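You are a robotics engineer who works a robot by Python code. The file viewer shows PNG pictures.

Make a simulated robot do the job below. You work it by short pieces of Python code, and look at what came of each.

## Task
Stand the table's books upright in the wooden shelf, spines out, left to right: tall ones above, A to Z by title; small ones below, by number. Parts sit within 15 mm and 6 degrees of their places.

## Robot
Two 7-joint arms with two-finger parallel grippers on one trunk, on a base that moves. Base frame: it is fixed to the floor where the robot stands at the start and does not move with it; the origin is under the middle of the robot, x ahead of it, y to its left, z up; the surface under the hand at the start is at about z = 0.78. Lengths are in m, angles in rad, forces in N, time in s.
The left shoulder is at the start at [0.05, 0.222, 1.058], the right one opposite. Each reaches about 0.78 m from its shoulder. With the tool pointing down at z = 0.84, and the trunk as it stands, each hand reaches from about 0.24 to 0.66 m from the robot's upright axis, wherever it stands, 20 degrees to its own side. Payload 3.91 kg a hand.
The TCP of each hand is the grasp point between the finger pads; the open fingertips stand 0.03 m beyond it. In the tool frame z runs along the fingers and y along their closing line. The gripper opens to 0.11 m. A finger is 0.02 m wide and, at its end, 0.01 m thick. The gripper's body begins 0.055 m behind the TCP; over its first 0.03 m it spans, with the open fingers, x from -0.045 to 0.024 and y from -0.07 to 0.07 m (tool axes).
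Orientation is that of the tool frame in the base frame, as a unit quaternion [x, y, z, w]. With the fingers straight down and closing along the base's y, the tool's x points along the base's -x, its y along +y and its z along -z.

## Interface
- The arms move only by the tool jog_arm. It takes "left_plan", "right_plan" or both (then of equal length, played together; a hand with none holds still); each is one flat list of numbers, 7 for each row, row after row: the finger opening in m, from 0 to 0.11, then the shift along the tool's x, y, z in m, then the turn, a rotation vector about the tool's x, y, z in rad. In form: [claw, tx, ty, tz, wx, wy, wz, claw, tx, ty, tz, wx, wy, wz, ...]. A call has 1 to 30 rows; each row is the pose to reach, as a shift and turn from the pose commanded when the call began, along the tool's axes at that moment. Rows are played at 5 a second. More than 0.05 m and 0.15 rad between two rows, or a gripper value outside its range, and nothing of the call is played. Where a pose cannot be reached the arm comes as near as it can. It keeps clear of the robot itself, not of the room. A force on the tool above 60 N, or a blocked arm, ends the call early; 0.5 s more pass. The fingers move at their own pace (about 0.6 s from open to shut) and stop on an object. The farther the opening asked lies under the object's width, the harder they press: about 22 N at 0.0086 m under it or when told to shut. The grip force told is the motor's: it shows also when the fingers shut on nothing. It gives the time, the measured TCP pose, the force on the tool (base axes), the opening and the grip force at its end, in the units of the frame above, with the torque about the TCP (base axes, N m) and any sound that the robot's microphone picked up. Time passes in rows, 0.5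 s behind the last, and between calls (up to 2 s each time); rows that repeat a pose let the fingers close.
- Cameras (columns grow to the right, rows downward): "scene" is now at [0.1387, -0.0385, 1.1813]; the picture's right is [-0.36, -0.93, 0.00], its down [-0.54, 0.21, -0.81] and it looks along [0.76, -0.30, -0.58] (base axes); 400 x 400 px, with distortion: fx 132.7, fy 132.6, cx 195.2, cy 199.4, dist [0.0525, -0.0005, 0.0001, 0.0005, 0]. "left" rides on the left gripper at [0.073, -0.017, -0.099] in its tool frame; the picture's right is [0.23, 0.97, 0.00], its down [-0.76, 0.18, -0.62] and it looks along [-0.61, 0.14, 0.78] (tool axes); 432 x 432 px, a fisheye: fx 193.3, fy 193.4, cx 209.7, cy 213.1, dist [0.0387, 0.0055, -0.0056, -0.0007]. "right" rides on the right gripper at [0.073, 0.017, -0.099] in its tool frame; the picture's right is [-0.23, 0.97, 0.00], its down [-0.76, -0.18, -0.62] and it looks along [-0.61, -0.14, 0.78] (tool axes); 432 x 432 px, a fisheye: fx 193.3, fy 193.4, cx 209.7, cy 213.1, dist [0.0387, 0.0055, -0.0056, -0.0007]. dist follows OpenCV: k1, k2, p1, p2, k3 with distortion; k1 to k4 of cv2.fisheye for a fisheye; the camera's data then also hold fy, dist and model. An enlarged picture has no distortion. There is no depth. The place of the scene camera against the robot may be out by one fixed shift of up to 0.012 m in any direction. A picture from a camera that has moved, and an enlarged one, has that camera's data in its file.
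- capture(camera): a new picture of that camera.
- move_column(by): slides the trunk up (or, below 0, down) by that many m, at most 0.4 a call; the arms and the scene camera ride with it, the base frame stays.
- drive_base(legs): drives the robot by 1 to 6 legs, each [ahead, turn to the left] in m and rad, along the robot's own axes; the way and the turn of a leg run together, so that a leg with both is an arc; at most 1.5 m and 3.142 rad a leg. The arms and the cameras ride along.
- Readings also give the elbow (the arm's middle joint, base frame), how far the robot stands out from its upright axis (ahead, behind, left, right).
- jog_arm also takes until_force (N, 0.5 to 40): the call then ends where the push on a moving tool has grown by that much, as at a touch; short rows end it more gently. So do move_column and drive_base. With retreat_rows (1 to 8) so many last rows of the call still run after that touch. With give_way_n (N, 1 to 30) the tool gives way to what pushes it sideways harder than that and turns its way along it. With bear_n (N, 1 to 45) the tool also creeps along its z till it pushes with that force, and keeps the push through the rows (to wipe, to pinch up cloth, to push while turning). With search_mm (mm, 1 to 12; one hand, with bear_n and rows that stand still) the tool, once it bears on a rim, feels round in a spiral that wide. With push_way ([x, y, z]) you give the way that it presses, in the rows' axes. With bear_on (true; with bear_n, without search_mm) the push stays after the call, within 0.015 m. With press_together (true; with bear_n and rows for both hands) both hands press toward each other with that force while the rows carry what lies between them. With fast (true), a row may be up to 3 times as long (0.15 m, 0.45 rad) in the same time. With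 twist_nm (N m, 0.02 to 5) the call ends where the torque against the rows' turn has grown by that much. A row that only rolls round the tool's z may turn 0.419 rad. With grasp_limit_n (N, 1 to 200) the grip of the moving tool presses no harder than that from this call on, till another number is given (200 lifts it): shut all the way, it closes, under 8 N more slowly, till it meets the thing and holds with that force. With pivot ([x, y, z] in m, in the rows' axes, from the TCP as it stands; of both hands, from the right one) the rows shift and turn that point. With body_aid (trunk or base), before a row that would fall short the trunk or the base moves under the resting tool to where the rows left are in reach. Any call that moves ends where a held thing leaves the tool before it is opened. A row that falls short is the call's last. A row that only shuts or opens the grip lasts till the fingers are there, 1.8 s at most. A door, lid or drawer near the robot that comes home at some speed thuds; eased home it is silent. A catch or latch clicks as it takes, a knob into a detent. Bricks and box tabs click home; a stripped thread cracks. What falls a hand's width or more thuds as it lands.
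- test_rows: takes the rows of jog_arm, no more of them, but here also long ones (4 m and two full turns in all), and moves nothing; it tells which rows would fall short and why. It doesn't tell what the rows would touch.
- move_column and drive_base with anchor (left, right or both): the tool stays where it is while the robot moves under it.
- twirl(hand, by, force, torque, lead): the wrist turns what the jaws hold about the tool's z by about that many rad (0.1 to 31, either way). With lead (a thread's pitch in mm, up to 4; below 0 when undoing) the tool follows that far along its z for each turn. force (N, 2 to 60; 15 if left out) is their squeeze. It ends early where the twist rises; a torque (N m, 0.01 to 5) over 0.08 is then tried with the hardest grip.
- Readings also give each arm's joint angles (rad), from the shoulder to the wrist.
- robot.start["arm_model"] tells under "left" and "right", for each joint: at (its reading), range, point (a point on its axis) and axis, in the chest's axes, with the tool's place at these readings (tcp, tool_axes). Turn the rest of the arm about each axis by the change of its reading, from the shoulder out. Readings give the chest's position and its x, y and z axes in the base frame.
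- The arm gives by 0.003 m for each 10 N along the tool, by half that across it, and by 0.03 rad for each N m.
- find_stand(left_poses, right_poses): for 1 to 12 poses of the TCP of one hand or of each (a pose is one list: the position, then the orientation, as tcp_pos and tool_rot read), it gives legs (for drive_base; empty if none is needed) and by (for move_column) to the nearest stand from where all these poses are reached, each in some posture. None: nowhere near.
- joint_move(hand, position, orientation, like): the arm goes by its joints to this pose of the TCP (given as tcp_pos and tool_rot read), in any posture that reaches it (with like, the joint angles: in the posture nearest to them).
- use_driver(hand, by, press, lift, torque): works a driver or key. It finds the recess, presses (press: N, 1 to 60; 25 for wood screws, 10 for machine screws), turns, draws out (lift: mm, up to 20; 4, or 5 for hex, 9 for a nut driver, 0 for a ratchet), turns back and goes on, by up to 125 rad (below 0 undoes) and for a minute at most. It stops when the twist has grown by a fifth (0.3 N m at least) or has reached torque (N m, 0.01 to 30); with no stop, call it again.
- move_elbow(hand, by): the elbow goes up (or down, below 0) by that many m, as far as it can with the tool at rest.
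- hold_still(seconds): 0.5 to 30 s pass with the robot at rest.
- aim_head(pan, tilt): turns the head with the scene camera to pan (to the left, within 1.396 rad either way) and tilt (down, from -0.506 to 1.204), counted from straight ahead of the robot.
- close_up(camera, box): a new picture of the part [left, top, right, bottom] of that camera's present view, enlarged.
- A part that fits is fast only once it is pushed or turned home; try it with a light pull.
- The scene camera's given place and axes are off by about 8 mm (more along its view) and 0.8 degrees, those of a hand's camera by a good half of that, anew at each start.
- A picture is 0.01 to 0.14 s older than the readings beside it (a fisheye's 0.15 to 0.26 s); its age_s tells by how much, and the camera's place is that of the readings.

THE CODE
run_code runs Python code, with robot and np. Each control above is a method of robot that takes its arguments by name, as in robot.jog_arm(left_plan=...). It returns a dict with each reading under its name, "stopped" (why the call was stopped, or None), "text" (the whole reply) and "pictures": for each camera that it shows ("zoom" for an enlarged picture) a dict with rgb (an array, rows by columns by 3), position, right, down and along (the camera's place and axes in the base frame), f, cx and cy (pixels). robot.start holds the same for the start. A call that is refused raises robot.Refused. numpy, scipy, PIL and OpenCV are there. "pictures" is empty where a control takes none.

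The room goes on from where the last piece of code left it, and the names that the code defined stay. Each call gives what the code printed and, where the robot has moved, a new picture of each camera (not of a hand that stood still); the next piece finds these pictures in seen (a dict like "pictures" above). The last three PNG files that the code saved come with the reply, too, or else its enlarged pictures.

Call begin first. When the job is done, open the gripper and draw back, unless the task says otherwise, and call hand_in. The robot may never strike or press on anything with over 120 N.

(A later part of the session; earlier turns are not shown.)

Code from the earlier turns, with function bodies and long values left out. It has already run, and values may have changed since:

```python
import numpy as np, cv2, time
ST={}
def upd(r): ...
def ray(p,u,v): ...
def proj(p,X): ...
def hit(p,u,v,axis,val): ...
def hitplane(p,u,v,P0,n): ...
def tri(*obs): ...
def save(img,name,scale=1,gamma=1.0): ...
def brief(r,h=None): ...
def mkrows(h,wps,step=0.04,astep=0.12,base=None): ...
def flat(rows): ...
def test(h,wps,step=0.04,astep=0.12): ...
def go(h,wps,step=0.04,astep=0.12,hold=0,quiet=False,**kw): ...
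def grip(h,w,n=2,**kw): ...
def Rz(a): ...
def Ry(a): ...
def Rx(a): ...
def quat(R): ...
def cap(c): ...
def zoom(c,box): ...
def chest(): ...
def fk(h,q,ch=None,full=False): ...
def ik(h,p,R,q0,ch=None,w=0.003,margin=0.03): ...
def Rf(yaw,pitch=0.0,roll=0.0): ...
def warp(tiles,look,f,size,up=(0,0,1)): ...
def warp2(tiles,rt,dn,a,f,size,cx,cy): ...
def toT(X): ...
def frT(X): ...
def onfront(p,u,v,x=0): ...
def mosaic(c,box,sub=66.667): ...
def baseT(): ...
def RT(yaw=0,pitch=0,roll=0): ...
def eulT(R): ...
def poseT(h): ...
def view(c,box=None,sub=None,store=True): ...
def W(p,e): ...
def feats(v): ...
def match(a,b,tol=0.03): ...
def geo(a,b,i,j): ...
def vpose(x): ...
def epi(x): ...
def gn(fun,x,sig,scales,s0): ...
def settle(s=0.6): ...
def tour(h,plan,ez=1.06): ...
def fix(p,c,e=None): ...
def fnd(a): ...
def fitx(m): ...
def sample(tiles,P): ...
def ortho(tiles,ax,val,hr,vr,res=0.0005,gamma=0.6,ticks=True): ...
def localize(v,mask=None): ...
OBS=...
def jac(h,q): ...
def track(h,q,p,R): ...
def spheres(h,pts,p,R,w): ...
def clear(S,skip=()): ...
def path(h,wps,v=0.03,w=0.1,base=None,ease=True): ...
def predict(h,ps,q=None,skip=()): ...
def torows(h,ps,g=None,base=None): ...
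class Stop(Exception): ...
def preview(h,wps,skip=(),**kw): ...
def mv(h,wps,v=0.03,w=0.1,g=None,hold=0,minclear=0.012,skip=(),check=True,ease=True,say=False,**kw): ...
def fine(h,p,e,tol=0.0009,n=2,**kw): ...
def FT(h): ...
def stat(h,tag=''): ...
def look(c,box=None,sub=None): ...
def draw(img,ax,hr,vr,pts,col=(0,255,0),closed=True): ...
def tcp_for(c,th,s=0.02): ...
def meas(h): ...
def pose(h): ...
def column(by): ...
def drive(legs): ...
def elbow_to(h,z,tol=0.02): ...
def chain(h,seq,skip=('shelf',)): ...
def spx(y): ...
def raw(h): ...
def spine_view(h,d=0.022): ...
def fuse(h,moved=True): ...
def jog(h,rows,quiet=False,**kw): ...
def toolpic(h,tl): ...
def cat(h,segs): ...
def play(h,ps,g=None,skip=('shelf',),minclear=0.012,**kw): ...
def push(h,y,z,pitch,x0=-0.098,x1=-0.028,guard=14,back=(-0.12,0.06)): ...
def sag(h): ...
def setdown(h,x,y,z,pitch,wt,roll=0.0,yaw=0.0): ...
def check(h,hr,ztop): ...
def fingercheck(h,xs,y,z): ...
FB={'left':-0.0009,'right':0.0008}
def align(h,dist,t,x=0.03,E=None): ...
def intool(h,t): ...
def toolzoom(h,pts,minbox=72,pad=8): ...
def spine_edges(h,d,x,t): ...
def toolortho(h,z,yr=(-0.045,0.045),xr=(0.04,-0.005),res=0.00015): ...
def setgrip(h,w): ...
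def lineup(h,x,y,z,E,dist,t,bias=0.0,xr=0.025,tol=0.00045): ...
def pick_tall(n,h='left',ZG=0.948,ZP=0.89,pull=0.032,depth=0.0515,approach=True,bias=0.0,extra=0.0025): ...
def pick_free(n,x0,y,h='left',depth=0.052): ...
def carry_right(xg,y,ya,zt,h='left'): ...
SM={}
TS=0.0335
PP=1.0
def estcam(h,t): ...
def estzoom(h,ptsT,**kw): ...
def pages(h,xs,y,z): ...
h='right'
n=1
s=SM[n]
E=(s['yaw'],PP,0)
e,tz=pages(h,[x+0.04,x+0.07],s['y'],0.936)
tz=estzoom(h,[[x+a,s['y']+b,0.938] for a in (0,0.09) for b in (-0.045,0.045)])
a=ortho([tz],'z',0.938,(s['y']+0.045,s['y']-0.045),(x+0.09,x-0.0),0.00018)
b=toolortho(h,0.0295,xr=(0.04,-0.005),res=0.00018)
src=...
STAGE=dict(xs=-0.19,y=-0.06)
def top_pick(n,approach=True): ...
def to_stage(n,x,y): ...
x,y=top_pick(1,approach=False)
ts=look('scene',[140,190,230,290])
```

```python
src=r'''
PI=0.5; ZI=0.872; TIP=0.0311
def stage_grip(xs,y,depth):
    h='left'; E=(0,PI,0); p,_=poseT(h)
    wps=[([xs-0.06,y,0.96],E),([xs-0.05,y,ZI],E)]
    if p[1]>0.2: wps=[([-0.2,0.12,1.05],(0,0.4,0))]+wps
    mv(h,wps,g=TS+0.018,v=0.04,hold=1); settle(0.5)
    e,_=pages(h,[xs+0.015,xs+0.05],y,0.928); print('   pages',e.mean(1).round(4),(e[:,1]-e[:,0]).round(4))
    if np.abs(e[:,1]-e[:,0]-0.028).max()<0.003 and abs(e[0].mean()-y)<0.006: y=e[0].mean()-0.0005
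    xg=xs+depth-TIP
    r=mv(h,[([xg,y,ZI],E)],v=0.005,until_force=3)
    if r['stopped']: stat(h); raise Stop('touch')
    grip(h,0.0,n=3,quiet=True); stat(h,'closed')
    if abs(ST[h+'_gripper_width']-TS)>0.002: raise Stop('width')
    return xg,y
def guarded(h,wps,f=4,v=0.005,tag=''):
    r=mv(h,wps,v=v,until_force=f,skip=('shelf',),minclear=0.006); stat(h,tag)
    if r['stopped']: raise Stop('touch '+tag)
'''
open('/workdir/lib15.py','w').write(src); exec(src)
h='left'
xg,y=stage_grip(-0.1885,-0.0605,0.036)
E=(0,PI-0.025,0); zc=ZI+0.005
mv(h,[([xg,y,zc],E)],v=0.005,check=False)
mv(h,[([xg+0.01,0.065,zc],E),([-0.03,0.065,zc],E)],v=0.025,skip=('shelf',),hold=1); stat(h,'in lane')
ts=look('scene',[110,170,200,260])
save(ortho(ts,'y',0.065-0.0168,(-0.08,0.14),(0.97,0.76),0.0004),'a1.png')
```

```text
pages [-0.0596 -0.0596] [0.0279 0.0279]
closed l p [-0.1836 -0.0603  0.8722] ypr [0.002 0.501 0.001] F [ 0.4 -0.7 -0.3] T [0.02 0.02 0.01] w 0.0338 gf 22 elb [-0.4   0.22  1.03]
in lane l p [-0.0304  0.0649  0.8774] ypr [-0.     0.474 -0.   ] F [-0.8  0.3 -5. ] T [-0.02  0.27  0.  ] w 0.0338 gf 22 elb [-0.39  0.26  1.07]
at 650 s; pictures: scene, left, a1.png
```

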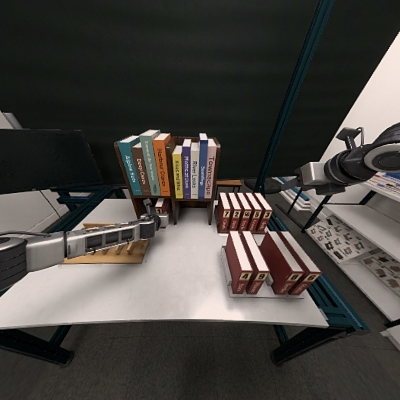

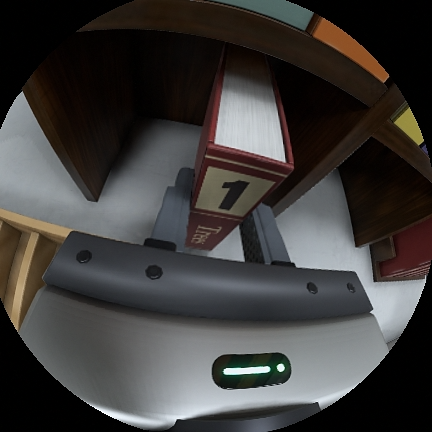

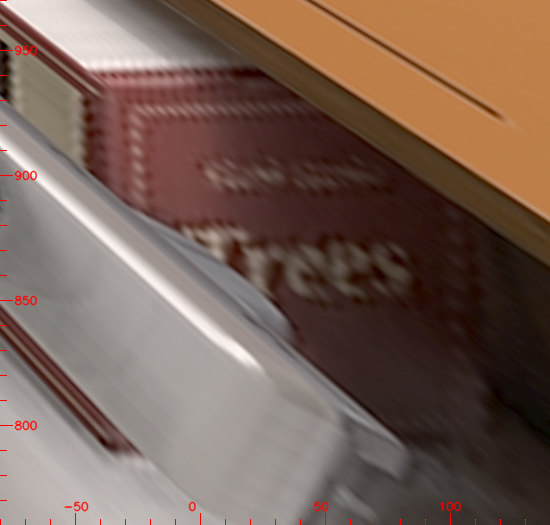

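```python
src=r'''
def release_push(y,x0=-0.085,x1=-0.0295,yoff=0.002,guard=8,zp=0.868):
    h='left'; E=(0,PI,0); p,_=poseT(h)
    grip(h,TS+0.016,n=2,quiet=True)
    mv(h,[([x0-0.008,p[1],p[2]+0.012],E)],v=0.02,skip=('shelf',))
    mv(h,[([x0,y+yoff,zp],E)],g=0.0,hold=3,skip=('shelf',),v=0.01)
    r=mv(h,[([x1,y+yoff,zp],E)],v=0.005,until_force=guard,skip=('shelf',),minclear=0.006); stat(h,'pushed')
    mv(h,[([x1-0.02,y+yoff,zp+0.003],E),([-0.13,y-0.045 if yoff>0 else y+0.01,0.91],(0,0.4,0))],skip=('shelf',),hold=2,minclear=0.006); settle(0.5)
def lowcheck(hr,h='left'):
    tl=look(h,[100,20,340,260],sub=125)
    save(np.hstack([ortho(tl,'x',0.002,hr,(0.97,0.77),0.0004,gamma=0.5),ortho(tl,'z',0.78,hr,(0.17,-0.03),0.0004,gamma=0.45)]),'a1.png')
def snug(x,ys,z,E,sign,f=1.8):
    h='left'
    for yy in ys:
        mv(h,[([x,yy,z],E)],v=0.002,check=False,hold=3); stat(h,'snug'); F,T=FT(h)
        if -sign*F[1]>f: break
    return yy
'''
open('/workdir/lib16.py','w').write(src); exec(src)
guarded(h,[([-0.031,0.13,zc],E),([-0.0345,0.155,zc],E),([-0.0345,0.165,zc],E)],tag='left')
yy=snug(-0.0345,(0.1675,0.169,0.1705),zc-0.001,E,+1)
yt=yy-0.0005
z=setdown(h,-0.0345,yt,ZI+0.0005,PI-0.025,4.4)
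release_push(yt,yoff=-0.0015)
mv(h,[([-0.13,0.11,0.91],(0,0.4,0))],hold=2); settle(0.5)
lowcheck((0.21,0.0))
```

```text
left l p [-0.0345  0.1647  0.8771] ypr [-0.     0.474 -0.   ] F [-0.3 -0.9 -4.4] T [ 0.01  0.32 -0.02] w 0.0338 gf 21 elb [-0.42  0.31  1.08]
snug l p [-0.0345  0.1673  0.876 ] ypr [-0.     0.474 -0.   ] F [-0.2 -0.5 -4.3] T [-0.02  0.31  0.01] w 0.0338 gf 22 elb [-0.42  0.31  1.08]
snug l p [-0.0344  0.1688  0.8762] ypr [-0.     0.474 -0.   ] F [ 0.2  0.  -4.2] T [ 0.04  0.32 -0.01] w 0.0338 gf 22 elb [-0.42  0.32  1.08]
snug l p [-0.0345  0.1705  0.8761] ypr [-0.001  0.475 -0.   ] F [ 0.2 -2.7 -4.8] T [ 0.04  0.37 -0.13] w 0.0338 gf 22 elb [-0.42  0.32  1.09]
down 0.0000 l p [-0.0346  0.1699  0.8728] ypr [-0.001  0.474  0.   ] F [-0.1 -3.9 -3.1] T [ 0.03  0.29 -0.15] w 0.0338 gf 22 elb [-0.42  0.32  1.08]
down -0.0015 l p [-0.0345  0.1698  0.8714] ypr [-0.001  0.475 -0.   ] F [-0.8 -2.  -3.2] T [ 0.03  0.28 -0.11] w 0.0338 gf 23 elb [-0.42  0.32  1.08]
  off by [-0.0001 -0.0016  0.0045] [-0.004  0.     0.   ] n 1
down -0.0030 l p [-0.0345  0.17    0.8695] ypr [0.    0.475 0.   ] F [-2.2 -3.1  1.6] T [ 0.06  0.36 -0.13] w 0.0338 gf 22 elb [-0.42  0.32  1.08]
pushed l p [-0.0293  0.1684  0.8678] ypr [ 0.   0.5 -0. ] F [-2.3 -1.   1.3] T [-0.01  0.01 -0.01] w 0.0000 gf 17 elb [-0.41  0.31  1.08]
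at 674 s; pictures: scene, left, a1.png
```

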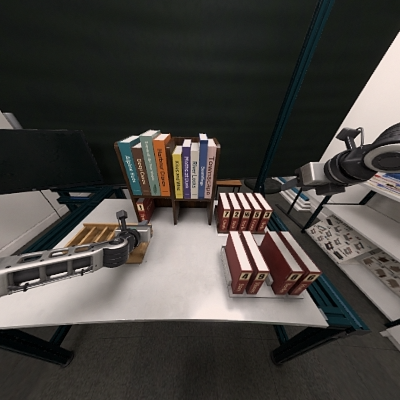

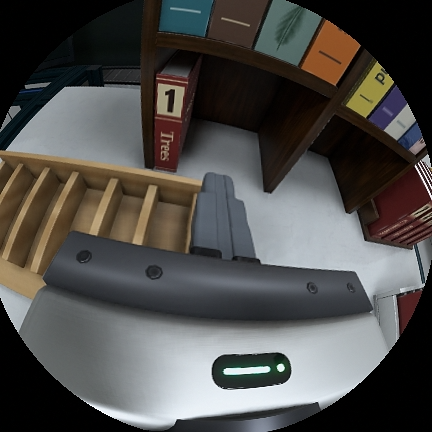

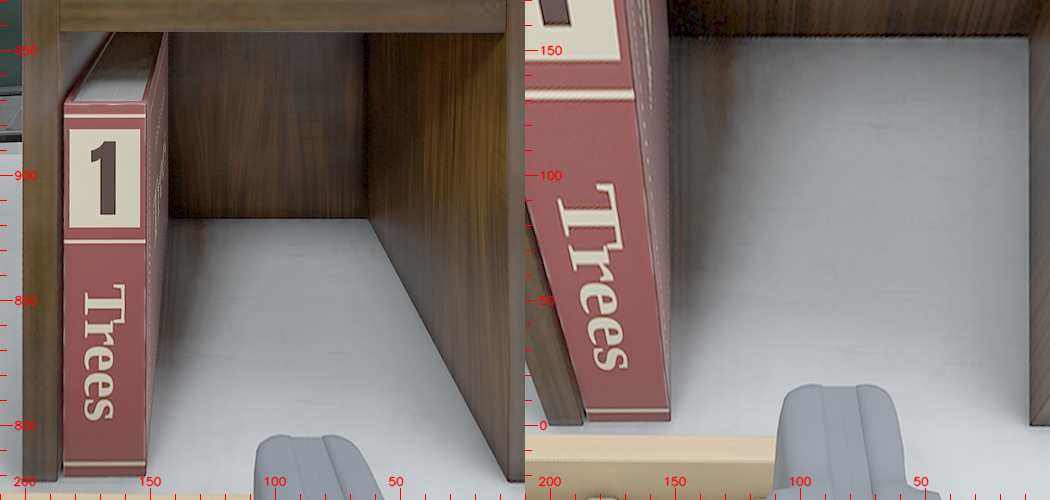

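```python
def park_left(): mv('left',[([-0.17,0.14,0.98],(0,0.45,0)),([-0.19,0.22,1.02],(0,0.45,0))],v=0.04,skip=('shelf',))
def staged():
    settle(0.5); ts=look('scene',[140,190,230,290],sub=100)
    im=ortho(ts,'z',0.78,(-0.02,-0.10),(-0.15,-0.22),0.0002,ticks=False,gamma=1).astype(float)
    red=(im[...,0]-im[...,1]>22); rows=np.where(red.sum(1)>100)[0]; v=rows.max(); cols=np.where(red[v-12:v-6].mean(0)>0.5)[0]
    xs=-0.15-0.0002*v; y=-0.02-0.0002*(cols.min()+cols.max())/2; print('staged at',round(xs,4),round(y,4),'w',0.0002*(cols.max()-cols.min()))
    save(np.hstack([ortho(ts,'z',0.93,(0,-0.12),(0,-0.22),0.0006),ortho(ts,'z',0.78,(0,-0.12),(0,-0.22),0.0006)]),'a1.png')
    return xs,y
park_left()
x,y=top_pick(2); to_stage(2,x,y); xs,ys=staged()
```

```text
pages w [0.028  0.0279] off -0.0000
closed r p [-0.005  -0.3043  0.946 ] ypr [-0.005  1.     0.001] F [-0.8 -0.5  0.6] T [-0.01 -0.02  0.12] w 0.0334 gf 22 elb [-0.35 -0.45  1.15]
lifted r p [-0.0048 -0.3043  0.958 ] ypr [-0.007  1.001  0.001] F [ 0.2  0.4 -4.8] T [-0.01  0.17 -0.04] w 0.0334 gf 22 elb [-0.35 -0.45  1.16]
over stage r p [-0.1446 -0.0599  0.9501] ypr [0.001 1.    0.001] F [-0.3  0.3 -4.1] T [0.01 0.16 0.  ] w 0.0334 gf 22 elb [-0.32 -0.33  1.16]
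down 0.0000 r p [-0.1449 -0.06    0.939 ] ypr [0.    1.001 0.001] F [ 0.   0.  -4.1] T [ 0.05  0.16 -0.01] w 0.0334 gf 22 elb [-0.32 -0.33  1.15]
down -0.0015 r p [-0.145  -0.06    0.9377] ypr [0.    1.    0.001] F [ 0.8  0.4 -0.8] T [0.03 0.12 0.01] w 0.0334 gf 22 elb [-0.32 -0.33  1.16]
staged at -0.1894 -0.0595 w 0.031400000000000004
at 701 s; pictures: scene, left, a1.png
```

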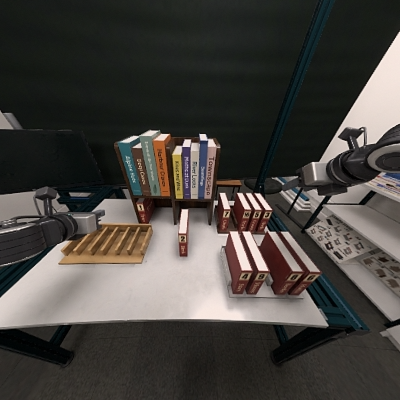

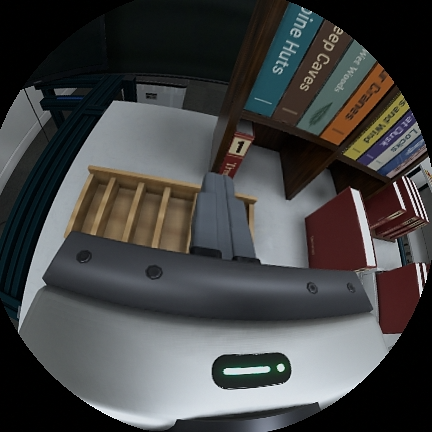

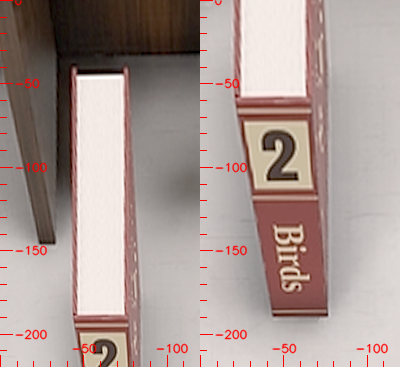

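```python
def insert(xs,ys,lane,yt,sign,depth=0.036,lift=0.005,tight=False):
    h='left'; xg,y=stage_grip(xs,ys,depth); E=(0,PI-0.02,0); zc=ZI+lift; XI=-0.0345
    mv(h,[([xg,y,zc],E)],v=0.005,check=False)
    mv(h,[([xg+0.01,lane,zc],E),([-0.158,lane,zc],E)],v=0.025,skip=('shelf',),hold=1)
    guarded(h,[([-0.13,lane,zc],E)],tag='entry',f=3.5)
    if tight: guarded(h,[([XI,lane,zc],E)],tag='in',f=5)
    else: mv(h,[([XI,lane,zc],E)],v=0.02,skip=('shelf',),hold=1); stat(h,'in')
    if abs(yt-lane)>0.006: guarded(h,[([XI,yt-sign*0.004,zc],E)],tag='side')
    if sign: yt=snug(XI,(yt-sign*0.001,yt+sign*0.0005),zc-0.001,E,sign,f=1.5)-sign*0.0007
    setdown(h,XI,yt,ZI,PI-0.02,4.8); return yt
yt=insert(xs,ys,0.065,0.1345,+1)
release_push(yt,yoff=-0.0015)
mv('left',[([-0.13,0.075,0.91],(0,0.4,0))],hold=2); settle(0.5); lowcheck((0.21,0.0))
```

```text
pages [-0.0605 -0.0605] [0.0287 0.0286]
closed l p [-0.1844 -0.0611  0.8721] ypr [ 0.   0.5 -0. ] F [ 1.5 -0.5  0.6] T [-0.01  0.05  0.04] w 0.0334 gf 22 elb [-0.39  0.22  1.03]
entry l p [-0.1301  0.0651  0.877 ] ypr [0.   0.48 0.  ] F [-0.1  0.1 -4.2] T [0.01 0.31 0.01] w 0.0334 gf 22 elb [-0.42  0.31  1.07]
in l p [-0.0344  0.0649  0.877 ] ypr [0.   0.48 0.  ] F [-1.   0.2 -3.7] T [ 0.03  0.32 -0.01] w 0.0334 gf 22 elb [-0.38  0.26  1.08]
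side l p [-0.0344  0.1306  0.877 ] ypr [0.   0.48 0.  ] F [ 0.1  1.  -4.2] T [-0.04  0.33  0.03] w 0.0334 gf 22 elb [-0.4   0.3   1.09]
snug l p [-0.0344  0.1334  0.8759] ypr [0.   0.48 0.  ] F [ 0.2 -0.9 -5.3] T [ 0.01  0.35 -0.02] w 0.0334 gf 22 elb [-0.4   0.3   1.09]
snug l p [-0.0346  0.135   0.8761] ypr [-0.    0.48 -0.  ] F [-0.7 -1.1 -5. ] T [-0.02  0.32 -0.12] w 0.0334 gf 22 elb [-0.4   0.3   1.09]
down 0.0000 l p [-0.0345  0.1343  0.872 ] ypr [0.   0.48 0.  ] F [-0.2  1.3 -4. ] T [-0.03  0.29 -0.06] w 0.0334 gf 22 elb [-0.41  0.3   1.09]
down -0.0015 l p [-0.0344  0.1343  0.8707] ypr [-0.    0.48  0.  ] F [0.7 1.3 0.1] T [ 0.04  0.29 -0.01] w 0.0334 gf 22 elb [-0.41  0.3   1.09]
pushed l p [-0.0296  0.1331  0.8682] ypr [ 0.   0.5 -0. ] F [-1.3  0.8  0.7] T [ 0.   -0.02 -0.03] w 0.0000 gf 17 elb [-0.4   0.29  1.09]
at 734 s; pictures: scene, left, a1.png
```

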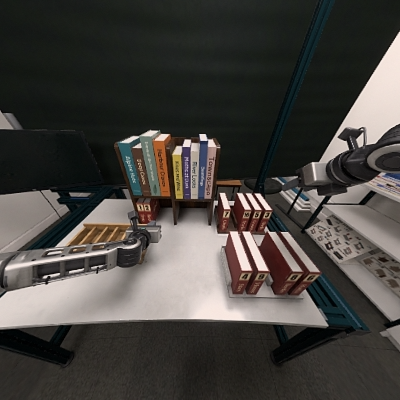

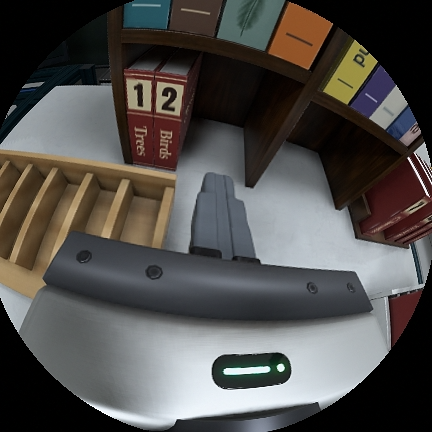

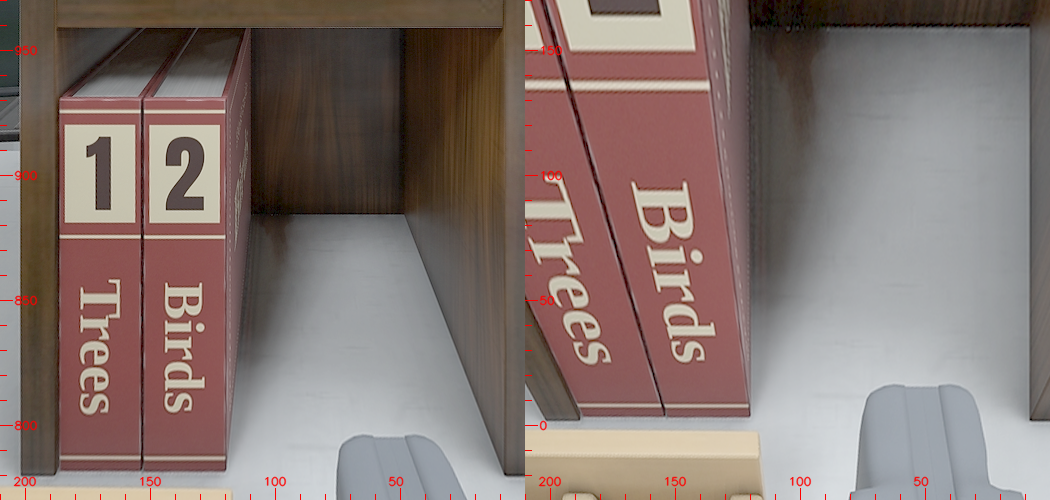

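```python
park_left()
x,y=top_pick(3); to_stage(3,x,y); xs,ys=staged()
yt=insert(xs,ys,0.070,0.1013,+1)
release_push(yt,yoff=-0.0015)
mv('left',[([-0.13,0.045,0.91],(0,0.4,0))],hold=2); settle(0.5); lowcheck((0.21,0.0))
```

```text
off by [-0.0022  0.0027  0.0007] [ 0.003 -0.002  0.002] n 1
   pages w [0.028 0.028] off -0.0009
   pages w [0.028 0.028] off 0.0000
closed r p [-0.0051 -0.4474  0.9461] ypr [-0.007  1.     0.001] F [ 0.4  0.4 -0.5] T [-0.01 -0.   -0.04] w 0.0336 gf 22 elb [-0.39 -0.51  1.16]
lifted r p [-0.0053 -0.4473  0.958 ] ypr [-0.008  1.    -0.001] F [ 0.7  0.2 -4.4] T [ 0.01  0.14 -0.03] w 0.0336 gf 22 elb [-0.39 -0.51  1.16]
over stage r p [-0.145  -0.0602  0.9498] ypr [-0.001  1.    -0.001] F [-0.3  0.8 -4.7] T [-0.03  0.12  0.02] w 0.0336 gf 22 elb [-0.32 -0.33  1.17]
down 0.0000 r p [-0.145  -0.0599  0.9392] ypr [-0.001  0.999 -0.001] F [ 0.9  0.3 -1.4] T [ 0.04 -0.09 -0.06] w 0.0336 gf 22 elb [-0.32 -0.33  1.17]
staged at -0.1898 -0.0585 w 0.0318
   pages [-0.0599 -0.0599] [0.0285 0.0284]
closed l p [-0.185  -0.0604  0.872 ] ypr [ 0.     0.499 -0.001] F [0.8 0.4 0.5] T [ 0.05 -0.07  0.01] w 0.0334 gf 23 elb [-0.38  0.22  1.04]
entry l p [-0.1299  0.07    0.8772] ypr [-0.001  0.479 -0.   ] F [-0.4 -0.8 -4.1] T [-0.02  0.32 -0.03] w 0.0334 gf 22 elb [-0.41  0.31  1.08]
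in l p [-0.0346  0.0699  0.8769] ypr [-0.     0.479 -0.   ] F [ 0.2 -0.1 -4.8] T [-0.01  0.32  0.02] w 0.0334 gf 22 elb [-0.38  0.26  1.09]
side l p [-0.0346  0.0971  0.877 ] ypr [-0.001  0.48  -0.   ] F [ 0.6  0.5 -5.1] T [-0.02  0.31  0.  ] w 0.0334 gf 22 elb [-0.39  0.28  1.09]
snug l p [-0.0343  0.1001  0.8762] ypr [-0.001  0.479 -0.   ] F [ 0.8  0.3 -4.7] T [-0.02  0.31  0.03] w 0.0334 gf 22 elb [-0.39  0.28  1.09]
snug l p [-0.0344  0.1017  0.876 ] ypr [-0.     0.479 -0.   ] F [ 0.  -0.6 -4.8] T [-0.    0.34 -0.01] w 0.0334 gf 22 elb [-0.39  0.28  1.09]
down 0.0000 l p [-0.0343  0.1011  0.8721] ypr [-0.    0.48 -0.  ] F [ 0.6 -0.4 -3.7] T [-0.    0.34  0.  ] w 0.0334 gf 22 elb [-0.39  0.28  1.09]
down -0.0015 l p [-0.0345  0.101   0.8707] ypr [-0.     0.481 -0.   ] F [ 1.1  0.3 -1.6] T [0.06 0.29 0.02] w 0.0334 gf 22 elb [-0.39  0.28  1.09]
pushed l p [-0.0296  0.0996  0.868 ] ypr [-0.001  0.5   -0.   ] F [ 0.1 -0.2  0.1] T [-0.03  0.04  0.01] w 0.0004 gf 17 elb [-0.39  0.27  1.09]
at 795 s; pictures: scene, left, a1.png
```

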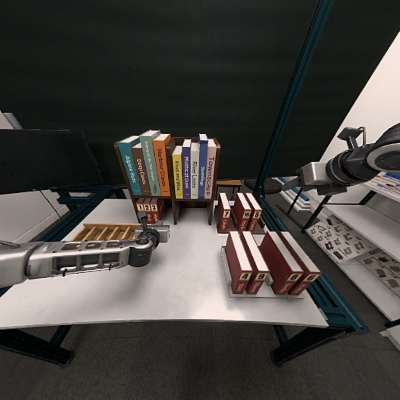

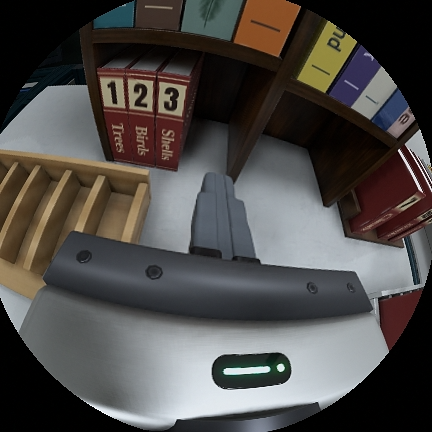

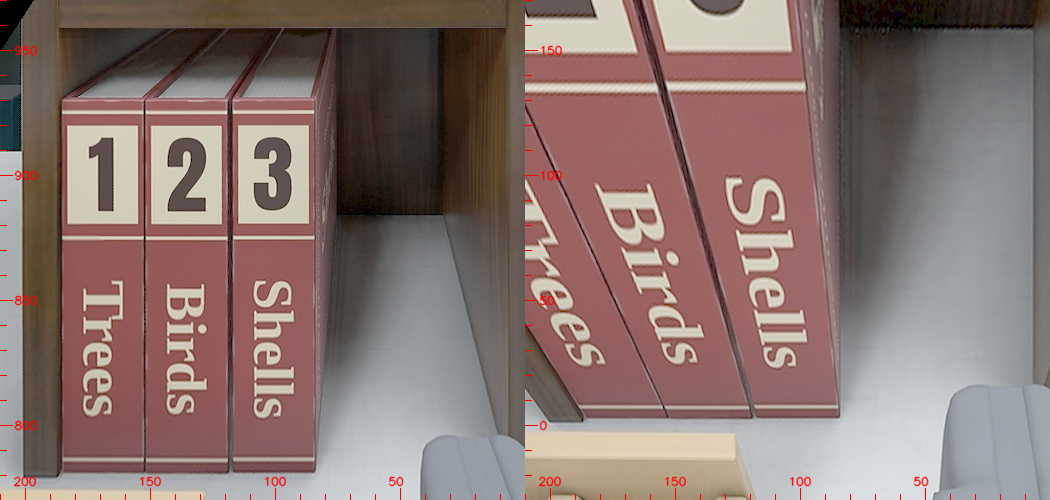

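```python
park_left()
x,y=top_pick(4); to_stage(4,x,y); xs,ys=staged()
yt=insert(xs,ys,0.052,0.0675,+1)
release_push(yt,yoff=-0.0015)
mv('left',[([-0.13,0.015,0.91],(0,0.4,0))],hold=2); settle(0.5); lowcheck((0.19,-0.02))
```

```text
pages w [0.0281 0.028 ] off -0.0002
closed r p [-0.2639 -0.2564  0.9458] ypr [ 0.022  0.999 -0.001] F [ 0.7 -0.  -0.1] T [0.01 0.   0.  ] w 0.0334 gf 22 elb [-0.41 -0.53  1.17]
lifted r p [-0.2638 -0.2562  0.9579] ypr [ 0.021  1.    -0.001] F [-0.8 -0.2 -4.7] T [ 0.03  0.04 -0.01] w 0.0334 gf 22 elb [-0.41 -0.54  1.18]
over stage r p [-0.1252 -0.0602  0.9498] ypr [-0.  1. -0.] F [ 0.5  0.3 -5.2] T [-0.02 -0.01  0.04] w 0.0334 gf 22 elb [-0.32 -0.33  1.18]
down 0.0000 r p [-0.125  -0.0601  0.939 ] ypr [0.001 1.    0.001] F [-0.4 -0.3 -4.4] T [0.   0.03 0.02] w 0.0334 gf 22 elb [-0.32 -0.32  1.17]
down -0.0015 r p [-0.1248 -0.0599  0.9374] ypr [0.001 1.    0.   ] F [ 0.7  1.7 -3.5] T [ 0.01 -0.03  0.03] w 0.0334 gf 22 elb [-0.32 -0.32  1.17]
down -0.0030 r p [-0.1248 -0.0599  0.9361] ypr [ 0.     0.999 -0.   ] F [-1.3 -0.4 -1.5] T [-0.07 -0.1  -0.02] w 0.0334 gf 22 elb [-0.32 -0.32  1.17]
staged at -0.1888 -0.059 w 0.031200000000000002
   pages [-0.0583 -0.0584] [0.0284 0.0286]
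closed l p [-0.1837 -0.0588  0.872 ] ypr [0.001 0.5   0.   ] F [-0.2 -0.2  0.5] T [ 0.    0.03 -0.07] w 0.0332 gf 22 elb [-0.37  0.22  1.05]
  off by [-0.0001 -0.0005 -0.0019] [-0.    -0.019  0.001] n 1
entry l p [-0.1298  0.052   0.8769] ypr [0.001 0.48  0.   ] F [ 0.3  0.3 -4.7] T [-0.01  0.34  0.  ] w 0.0332 gf 22 elb [-0.4   0.29  1.1 ]
in l p [-0.0345  0.0519  0.8769] ypr [0.   0.48 0.  ] F [-0.8 -0.4 -4.5] T [0.03 0.28 0.02] w 0.0332 gf 22 elb [-0.37  0.25  1.1 ]
side l p [-0.0342  0.0633  0.8768] ypr [0.001 0.48  0.   ] F [-0.8  0.1 -4.8] T [0.03 0.28 0.02] w 0.0332 gf 22 elb [-0.37  0.26  1.1 ]
snug l p [-0.0345  0.0665  0.876 ] ypr [0.   0.48 0.  ] F [-0.2  0.1 -5. ] T [-0.03  0.31 -0.02] w 0.0332 gf 22 elb [-0.37  0.26  1.1 ]
snug l p [-0.0346  0.0679  0.8759] ypr [-0.001  0.48   0.   ] F [-0.6 -0.1 -4.5] T [-0.04  0.31 -0.03] w 0.0332 gf 22 elb [-0.37  0.26  1.1 ]
down 0.0000 l p [-0.0344  0.0675  0.8722] ypr [-0.    0.48  0.  ] F [ 1.   0.1 -4.1] T [-0.03  0.29 -0.06] w 0.0332 gf 22 elb [-0.37  0.26  1.1 ]
down -0.0015 l p [-0.0344  0.0675  0.8709] ypr [-0.    0.48  0.  ] F [-0.3  0.3 -0.5] T [-0.04  0.36 -0.02] w 0.0332 gf 22 elb [-0.37  0.26  1.1 ]
pushed l p [-0.0296  0.0657  0.8679] ypr [0.  0.5 0. ] F [-2.6 -0.5  1. ] T [0.   0.04 0.  ] w 0.0000 gf 15 elb [-0.37  0.25  1.09]
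at 854 s; pictures: scene, left, a1.png
```

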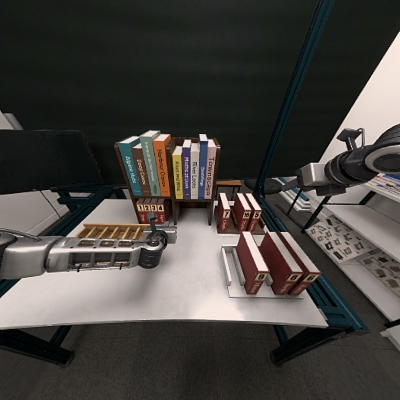

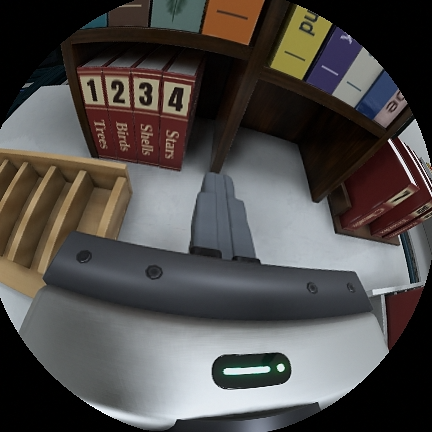

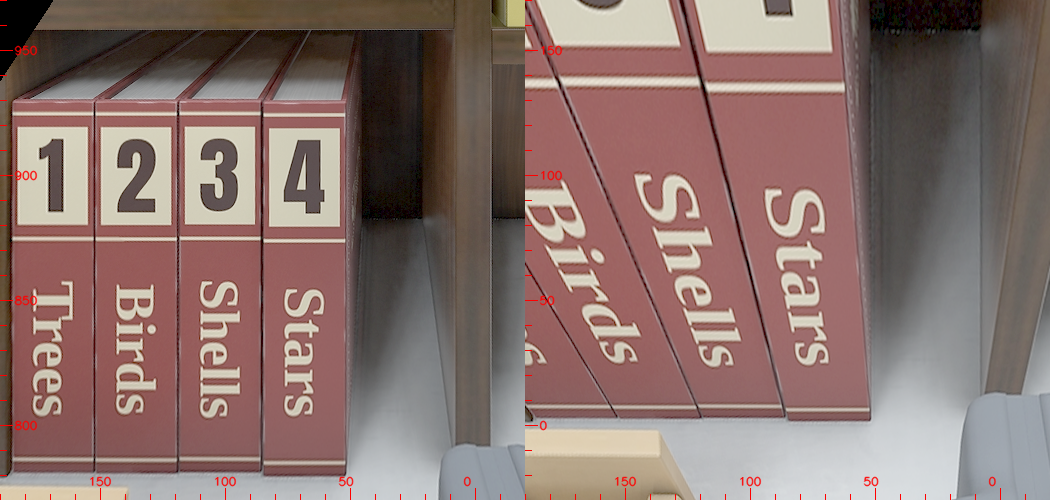

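```python
park_left()
x,y=top_pick(5); to_stage(5,x,y); xs,ys=staged()
yt=insert(xs,ys,0.0296,0.0310,0,tight=True)
release_push(yt,yoff=0.0)
mv('left',[([-0.15,0.0,0.91],(0,0.4,0))],hold=2); settle(0.5); lowcheck((0.19,-0.02))
```

```text
pages w [0.0281 0.0281] off -0.0005
closed r p [-0.005  -0.3997  0.9462] ypr [-0.007  1.001 -0.   ] F [0.3 0.6 0.9] T [-0.04  0.02  0.  ] w 0.0333 gf 22 elb [-0.37 -0.49  1.17]
lifted r p [-0.005  -0.3995  0.9582] ypr [-0.006  1.001  0.001] F [-0.8 -0.4 -4.5] T [-0.02  0.14  0.  ] w 0.0333 gf 22 elb [-0.37 -0.49  1.18]
over stage r p [-0.1448 -0.0601  0.9501] ypr [-0.  1. -0.] F [ 0.8  0.2 -4.9] T [-0.02  0.12  0.02] w 0.0333 gf 22 elb [-0.32 -0.33  1.19]
down 0.0000 r p [-0.145  -0.0601  0.9391] ypr [-0.001  1.    -0.001] F [-0.6  0.2 -3.4] T [-0.03  0.14  0.02] w 0.0333 gf 22 elb [-0.32 -0.33  1.19]
down -0.0015 r p [-0.145  -0.0601  0.9378] ypr [-0.001  1.    -0.001] F [ 0.5  0.3 -0.2] T [-0.04  0.13  0.02] w 0.0333 gf 22 elb [-0.32 -0.33  1.19]
staged at -0.1892 -0.0599 w 0.0318
   pages [-0.0596 -0.0594] [0.0283 0.0283]
closed l p [-0.1844 -0.0601  0.8717] ypr [ 0.   0.5 -0. ] F [-0.9  0.3  0.2] T [-0.01 -0.02  0.01] w 0.0335 gf 22 elb [-0.37  0.21  1.06]
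entry l p [-0.1301  0.0295  0.8772] ypr [ 0.    0.48 -0.  ] F [-0.1  0.2 -4.3] T [0.01 0.32 0.  ] w 0.0335 gf 22 elb [-0.38  0.27  1.09]
in l p [-0.0346  0.0297  0.8769] ypr [ 0.    0.48 -0.  ] F [ 0.5  0.1 -4.5] T [-0.02  0.32  0.01] w 0.0335 gf 22 elb [-0.36  0.23  1.1 ]
down 0.0000 l p [-0.0344  0.0311  0.8722] ypr [-0.    0.48 -0.  ] F [-0.2  0.6 -4.1] T [ 0.01  0.31 -0.01] w 0.0335 gf 22 elb [-0.36  0.23  1.1 ]
down -0.0015 l p [-0.0343  0.0311  0.8705] ypr [-0.    0.48 -0.  ] F [-0.  -0.7 -3.3] T [0.03 0.27 0.  ] w 0.0335 gf 23 elb [-0.36  0.23  1.1 ]
down -0.0030 l p [-0.0344  0.031   0.8694] ypr [-0.001  0.48   0.   ] F [1.3 1.8 0.4] T [0.06 0.23 0.01] w 0.0335 gf 22 elb [-0.36  0.23  1.1 ]
pushed l p [-0.0294  0.0309  0.8681] ypr [-0.   0.5 -0. ] F [-0.2  0.2  0.4] T [-0.01 -0.03  0.01] w 0.0000 gf 17 elb [-0.36  0.23  1.09]
at 915 s; pictures: scene, left, a1.png
```

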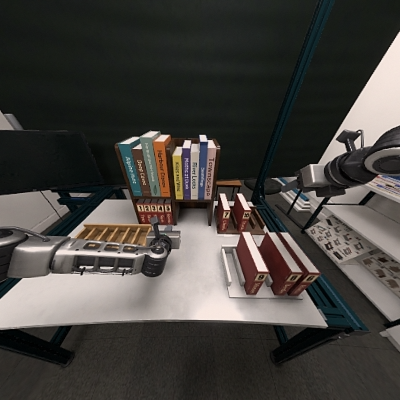

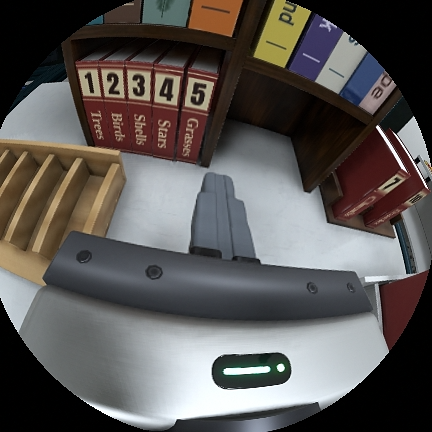

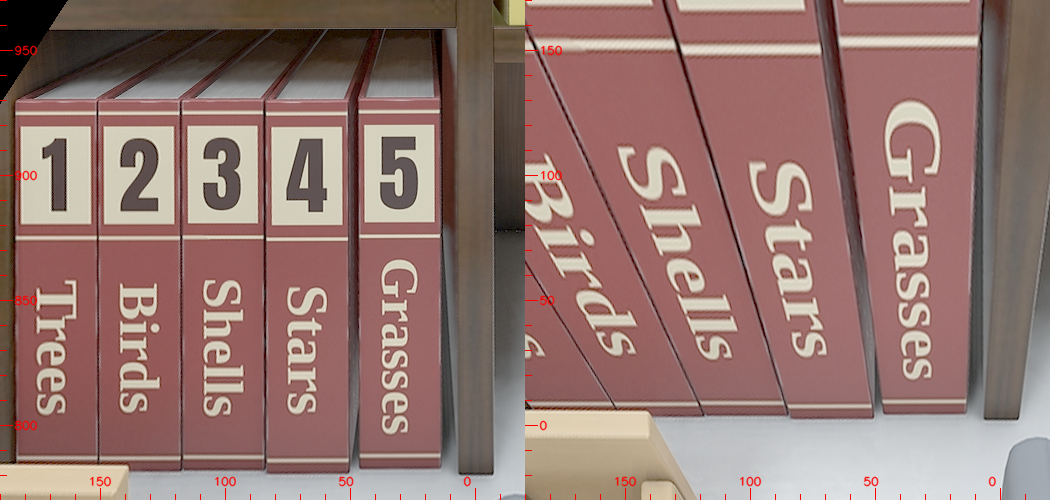

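```python
park_left()
x,y=top_pick(6); to_stage(6,x,y); xs,ys=staged()
yt=insert(xs,ys,-0.042,-0.0243,+1,lift=0.0035,tight=True)
release_push(yt,yoff=-0.0015)
mv('left',[([-0.13,-0.08,0.91],(0,0.4,0))],hold=2); settle(0.5); lowcheck((0.02,-0.19))
```

```text
pages w [0.028 0.028] off -0.0007
   pages w [0.028 0.028] off 0.0003
closed r p [-0.26   -0.4463  0.946 ] ypr [0.022 1.    0.   ] F [-0.7  0.  -0.2] T [ 0.02 -0.06  0.02] w 0.0334 gf 22 elb [-0.58 -0.62  1.19]
lifted r p [-0.2599 -0.4463  0.9578] ypr [ 0.022  1.    -0.   ] F [-1.1 -0.4 -5.1] T [ 0.02  0.08 -0.01] w 0.0334 gf 22 elb [-0.58 -0.62  1.19]
over stage r p [-0.1248 -0.06    0.95  ] ypr [0.    1.    0.001] F [-0.4  0.8 -5.2] T [-0.01  0.07  0.  ] w 0.0334 gf 22 elb [-0.32 -0.32  1.2 ]
down 0.0000 r p [-0.1251 -0.06    0.939 ] ypr [0. 1. 0.] F [-0.   0.1 -4.6] T [0.04 0.1  0.01] w 0.0334 gf 22 elb [-0.32 -0.32  1.19]
down -0.0015 r p [-0.1251 -0.06    0.9375] ypr [0. 1. 0.] F [ 1.   0.7 -2.8] T [-0.05  0.08  0.02] w 0.0334 gf 22 elb [-0.32 -0.32  1.19]
down -0.0030 r p [-0.125  -0.0601  0.9362] ypr [0. 1. 0.] F [ 1.5 -0.1  2.3] T [-0.03  0.2   0.02] w 0.0334 gf 22 elb [-0.32 -0.32  1.19]
staged at -0.1876 -0.059 w 0.032
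   pages [-0.0587 -0.0586] [0.0278 0.0277]
closed l p [-0.1827 -0.0592  0.8722] ypr [ 0.   0.5 -0. ] F [-0.7  1.   0.8] T [ 0.01  0.02 -0.06] w 0.0333 gf 21 elb [-0.37  0.21  1.07]
  off by [ 0.0015 -0.0001 -0.0011] [ 0.003 -0.016  0.001] n 1
entry l p [-0.1301 -0.042   0.8754] ypr [-0.    0.48  0.  ] F [ 1.   0.4 -4.7] T [0.01 0.3  0.01] w 0.0333 gf 22 elb [-0.37  0.21  1.08]
in l p [-0.0342 -0.0421  0.8755] ypr [-0.    0.48  0.  ] F [-0.7 -0.1 -4.7] T [ 0.01  0.31 -0.02] w 0.0333 gf 22 elb [-0.35  0.17  1.09]
side l p [-0.0346 -0.0282  0.8756] ypr [-0.    0.48  0.  ] F [-0.8 -0.1 -4.4] T [-0.01  0.32  0.02] w 0.0333 gf 22 elb [-0.35  0.18  1.09]
snug l p [-0.0345 -0.0254  0.8743] ypr [-0.    0.48  0.  ] F [ 0.3 -0.3 -4.2] T [ 0.05  0.34 -0.01] w 0.0333 gf 22 elb [-0.35  0.19  1.09]
snug l p [-0.0346 -0.0238  0.8745] ypr [-0.    0.48  0.  ] F [ 0.6 -0.3 -4.5] T [ 0.02  0.3  -0.01] w 0.0333 gf 22 elb [-0.35  0.19  1.09]
down 0.0000 l p [-0.0345 -0.0245  0.8719] ypr [-0.    0.48  0.  ] F [-0.2  0.3 -2.1] T [0.03 0.3  0.  ] w 0.0333 gf 22 elb [-0.35  0.19  1.09]
pushed l p [-0.0294 -0.0262  0.8678] ypr [0.001 0.5   0.   ] F [-1.6  0.3  0.4] T [ 0.04 -0.03 -0.04] w 0.0000 gf 17 elb [-0.35  0.18  1.08]
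at 978 s; pictures: scene, left, a1.png
```

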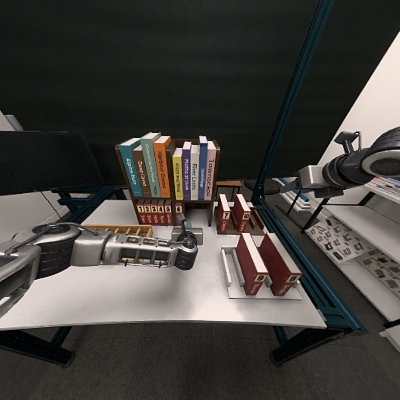

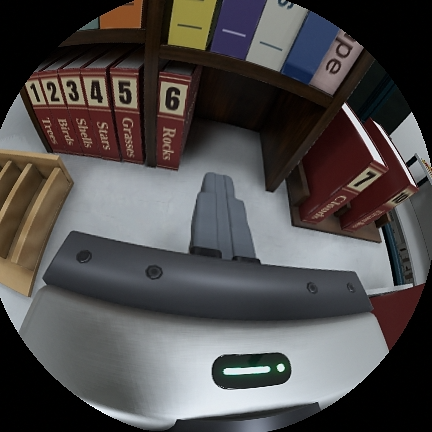

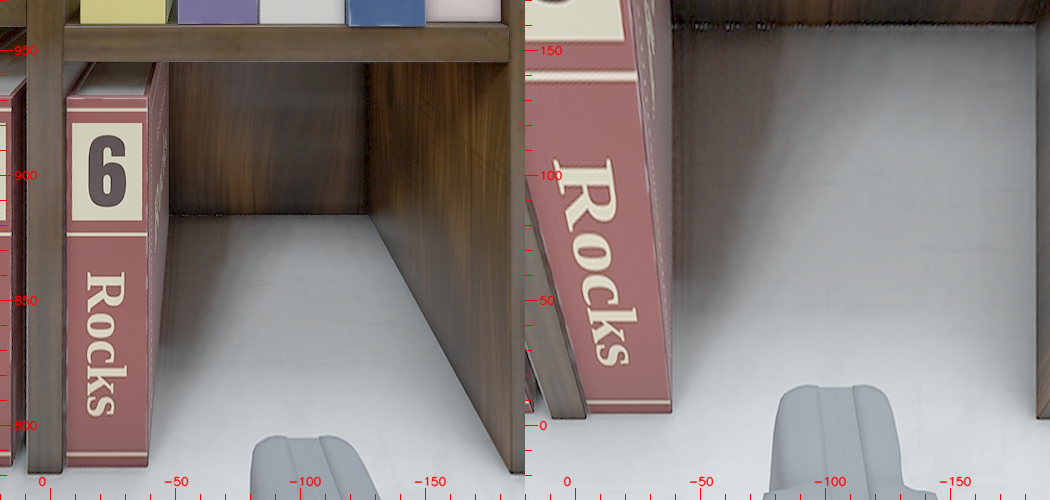

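```python
park_left()
SM[7]['xg']=0.036
x,y=top_pick(7); to_stage(7,x,y); xs,ys=staged()
yt=insert(xs,ys,-0.072,-0.0580,+1,lift=0.0035,tight=True)
release_push(yt,yoff=-0.0015)
mv('left',[([-0.13,-0.11,0.91],(0,0.4,0))],hold=2); settle(0.5); lowcheck((0.02,-0.19))
```

```text
pages w [0.0281 0.0281] off -0.0003
closed r p [-0.014  -0.2567  0.9462] ypr [-0.007  1.    -0.   ] F [ 0.2 -0.1 -0.5] T [ 0.03 -0.01 -0.02] w 0.0335 gf 22 elb [-0.34 -0.42  1.18]
lifted r p [-0.0138 -0.2568  0.958 ] ypr [-0.007  1.001 -0.   ] F [-0.   0.5 -4.4] T [-0.03  0.19 -0.01] w 0.0335 gf 22 elb [-0.34 -0.42  1.19]
over stage r p [-0.1541 -0.06    0.9499] ypr [ 0.  1. -0.] F [ 0.1  0.9 -4.2] T [ 0.02  0.14 -0.03] w 0.0335 gf 22 elb [-0.32 -0.32  1.2 ]
down 0.0000 r p [-0.154  -0.0598  0.939 ] ypr [-0.  1. -0.] F [-0.2  0.3 -3.5] T [ 0.01 -0.02  0.02] w 0.0335 gf 21 elb [-0.32 -0.32  1.2 ]
down -0.0015 r p [-0.154  -0.0599  0.9377] ypr [ 0.001  0.999 -0.   ] F [-0.3  0.3  0.3] T [ 0.04 -0.28  0.04] w 0.0335 gf 21 elb [-0.32 -0.32  1.2 ]
staged at -0.1892 -0.0592 w 0.0316
  off by [ 0.0018 -0.0037  0.0008] [ 0.004  0.001 -0.001] n 1
   pages [-0.0567 -0.0566] [0.0282 0.0282]
closed l p [-0.1842 -0.0575  0.8719] ypr [0.001 0.5   0.   ] F [ 0.4 -2.4  0.6] T [-0.06 -0.   -0.08] w 0.0335 gf 22 elb [-0.36  0.21  1.08]
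  off by [ 0.0003  0.0025 -0.0022] [-0.002 -0.014  0.001] n 1
entry l p [-0.1298 -0.072   0.8754] ypr [-0.    0.48 -0.  ] F [-1.   0.2 -5.8] T [ 0.03  0.33 -0.03] w 0.0335 gf 23 elb [-0.36  0.18  1.08]
in l p [-0.0345 -0.0721  0.8755] ypr [-0.    0.48 -0.  ] F [-0.7  1.1 -4.6] T [-0.01  0.33  0.02] w 0.0335 gf 22 elb [-0.35  0.14  1.09]
side l p [-0.0344 -0.0623  0.8754] ypr [-0.    0.48 -0.  ] F [ 1.2  0.1 -4.9] T [-0.02  0.32  0.  ] w 0.0335 gf 22 elb [-0.35  0.15  1.09]
snug l p [-0.0346 -0.0591  0.8744] ypr [-0.    0.48 -0.  ] F [-0.1 -0.1 -5.2] T [ 0.01  0.34 -0.01] w 0.0335 gf 22 elb [-0.35  0.15  1.09]
snug l p [-0.0347 -0.0574  0.8748] ypr [-0.    0.48 -0.  ] F [ 0.3 -1.9 -4.7] T [ 0.    0.33 -0.05] w 0.0335 gf 22 elb [-0.35  0.16  1.09]
down 0.0000 l p [-0.0346 -0.0581  0.8719] ypr [0.   0.48 0.  ] F [ 1.1 -0.4 -4.3] T [-0.    0.31  0.02] w 0.0335 gf 22 elb [-0.35  0.16  1.09]
down -0.0015 l p [-0.0345 -0.0581  0.8706] ypr [ 0.    0.48 -0.  ] F [-0.3  0.3  0.1] T [ 0.01  0.29 -0.02] w 0.0335 gf 22 elb [-0.35  0.16  1.09]
pushed l p [-0.0296 -0.0597  0.8678] ypr [-0.   0.5 -0. ] F [-1.9  0.3  0.9] T [ 0.01 -0.07 -0.03] w 0.0000 gf 17 elb [-0.35  0.15  1.09]
at 1039 s; pictures: scene, left, a1.png
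```

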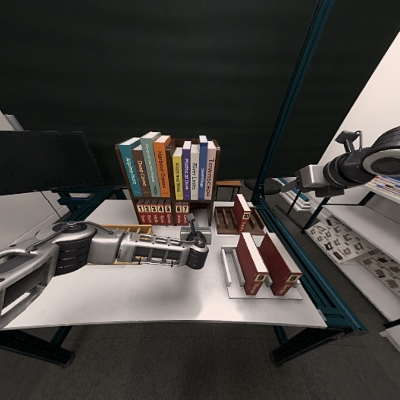

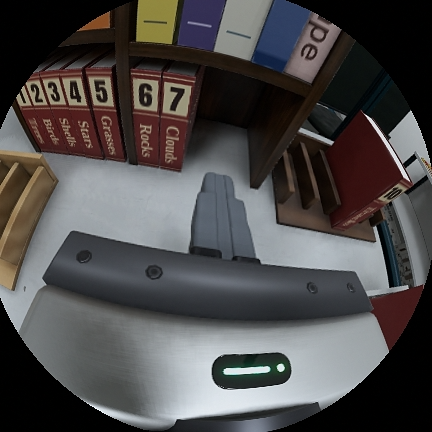

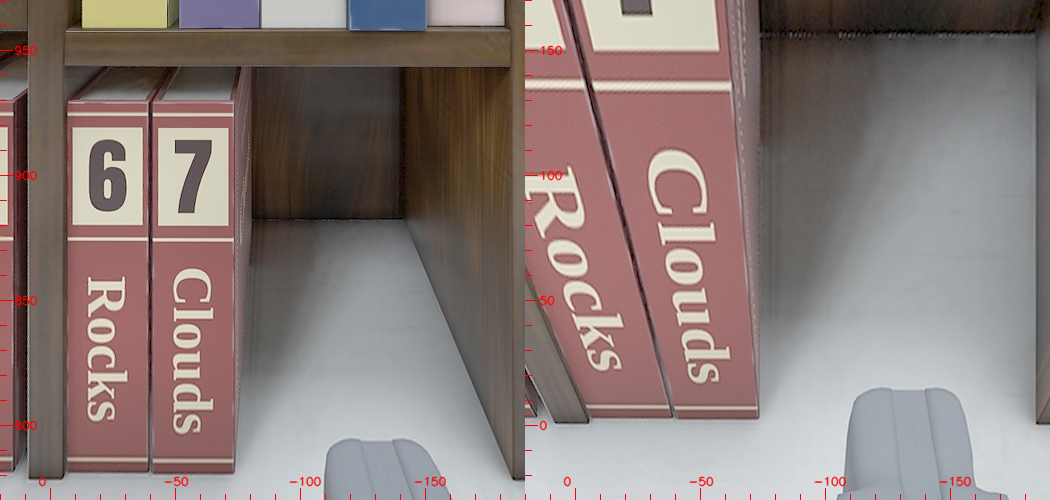

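```python
park_left()
x,y=top_pick(8); to_stage(8,x,y); xs,ys=staged()
yt=insert(xs,ys,-0.104,-0.0915,+1,lift=0.0035,tight=True)
release_push(yt,yoff=-0.0015)
mv('left',[([-0.13,-0.14,0.91],(0,0.4,0))],hold=2); settle(0.5); lowcheck((0.01,-0.20))
```

```text
pages w [0.0281 0.028 ] off -0.0001
closed r p [-0.2608 -0.3987  0.946 ] ypr [ 0.021  1.    -0.001] F [-0.4 -0.9  0.2] T [-0.08 -0.02  0.03] w 0.0334 gf 22 elb [-0.54 -0.61  1.21]
lifted r p [-0.2608 -0.3988  0.9578] ypr [ 0.021  1.    -0.001] F [ 0.   0.4 -3.9] T [0.02 0.01 0.  ] w 0.0334 gf 22 elb [-0.54 -0.61  1.2 ]
over stage r p [-0.1246 -0.0598  0.9501] ypr [-0.  1.  0.] F [ 0.1 -0.7 -4.3] T [0.02 0.05 0.03] w 0.0334 gf 22 elb [-0.32 -0.32  1.2 ]
down 0.0000 r p [-0.1249 -0.06    0.939 ] ypr [-0.  1.  0.] F [ 0.3  0.4 -3.8] T [-0.01  0.03 -0.03] w 0.0334 gf 22 elb [-0.32 -0.31  1.19]
down -0.0015 r p [-0.125  -0.0601  0.9375] ypr [-0.  1.  0.] F [-0.1  0.5 -4.9] T [-0.04  0.04  0.  ] w 0.0334 gf 22 elb [-0.32 -0.32  1.19]
down -0.0030 r p [-0.1249 -0.0599  0.9362] ypr [-0.001  1.    -0.   ] F [ 0.1 -0.2 -1.4] T [-0.02 -0.02 -0.01] w 0.0334 gf 22 elb [-0.32 -0.32  1.19]
staged at -0.1898 -0.0574 w 0.0316
   pages [-0.0576 -0.0576] [0.0284 0.0285]
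closed l p [-0.1848 -0.058   0.8721] ypr [-0.   0.5  0. ] F [ 0.9 -0.   0.8] T [-0.05 -0.02 -0.05] w 0.0336 gf 22 elb [-0.37  0.21  1.08]
  off by [ 0.0004  0.0011 -0.0027] [-0.001 -0.018  0.003] n 1
entry l p [-0.1302 -0.104   0.8757] ypr [-0.    0.48  0.  ] F [-0.2  0.5 -3.4] T [ 0.03  0.37 -0.01] w 0.0336 gf 22 elb [-0.36  0.16  1.08]
in l p [-0.0344 -0.1041  0.8755] ypr [-0.    0.48  0.  ] F [-0.1 -0.8 -4.7] T [ 0.03  0.32 -0.02] w 0.0336 gf 22 elb [-0.35  0.11  1.08]
side l p [-0.0343 -0.0954  0.8754] ypr [-0.    0.48  0.  ] F [ 0.3 -0.  -4.7] T [-0.    0.31  0.02] w 0.0336 gf 22 elb [-0.35  0.12  1.08]
snug l p [-0.0342 -0.0925  0.8746] ypr [-0.    0.48  0.  ] F [-0.1  0.4 -5.4] T [-0.03  0.29  0.02] w 0.0336 gf 22 elb [-0.35  0.12  1.09]
snug l p [-0.0345 -0.0911  0.8746] ypr [0.   0.48 0.  ] F [-1.1 -0.7 -5.1] T [-0.05  0.35 -0.01] w 0.0336 gf 22 elb [-0.35  0.13  1.09]
down 0.0000 l p [-0.0346 -0.0916  0.8718] ypr [0.   0.48 0.  ] F [ 0.6 -0.3 -3.6] T [-0.03  0.3  -0.13] w 0.0336 gf 22 elb [-0.35  0.12  1.08]
down -0.0015 l p [-0.0346 -0.0916  0.8705] ypr [0.   0.48 0.  ] F [ 0.9 -0.8 -0.7] T [ 0.    0.32 -0.1 ] w 0.0336 gf 22 elb [-0.35  0.12  1.08]
pushed l p [-0.0297 -0.0932  0.8681] ypr [ 0.   0.5 -0. ] F [ 0.8 -0.2  0.5] T [ 0.01 -0.01  0.  ] w 0.0001 gf 17 elb [-0.35  0.12  1.08]
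at 1101 s; pictures: scene, left, a1.png
```

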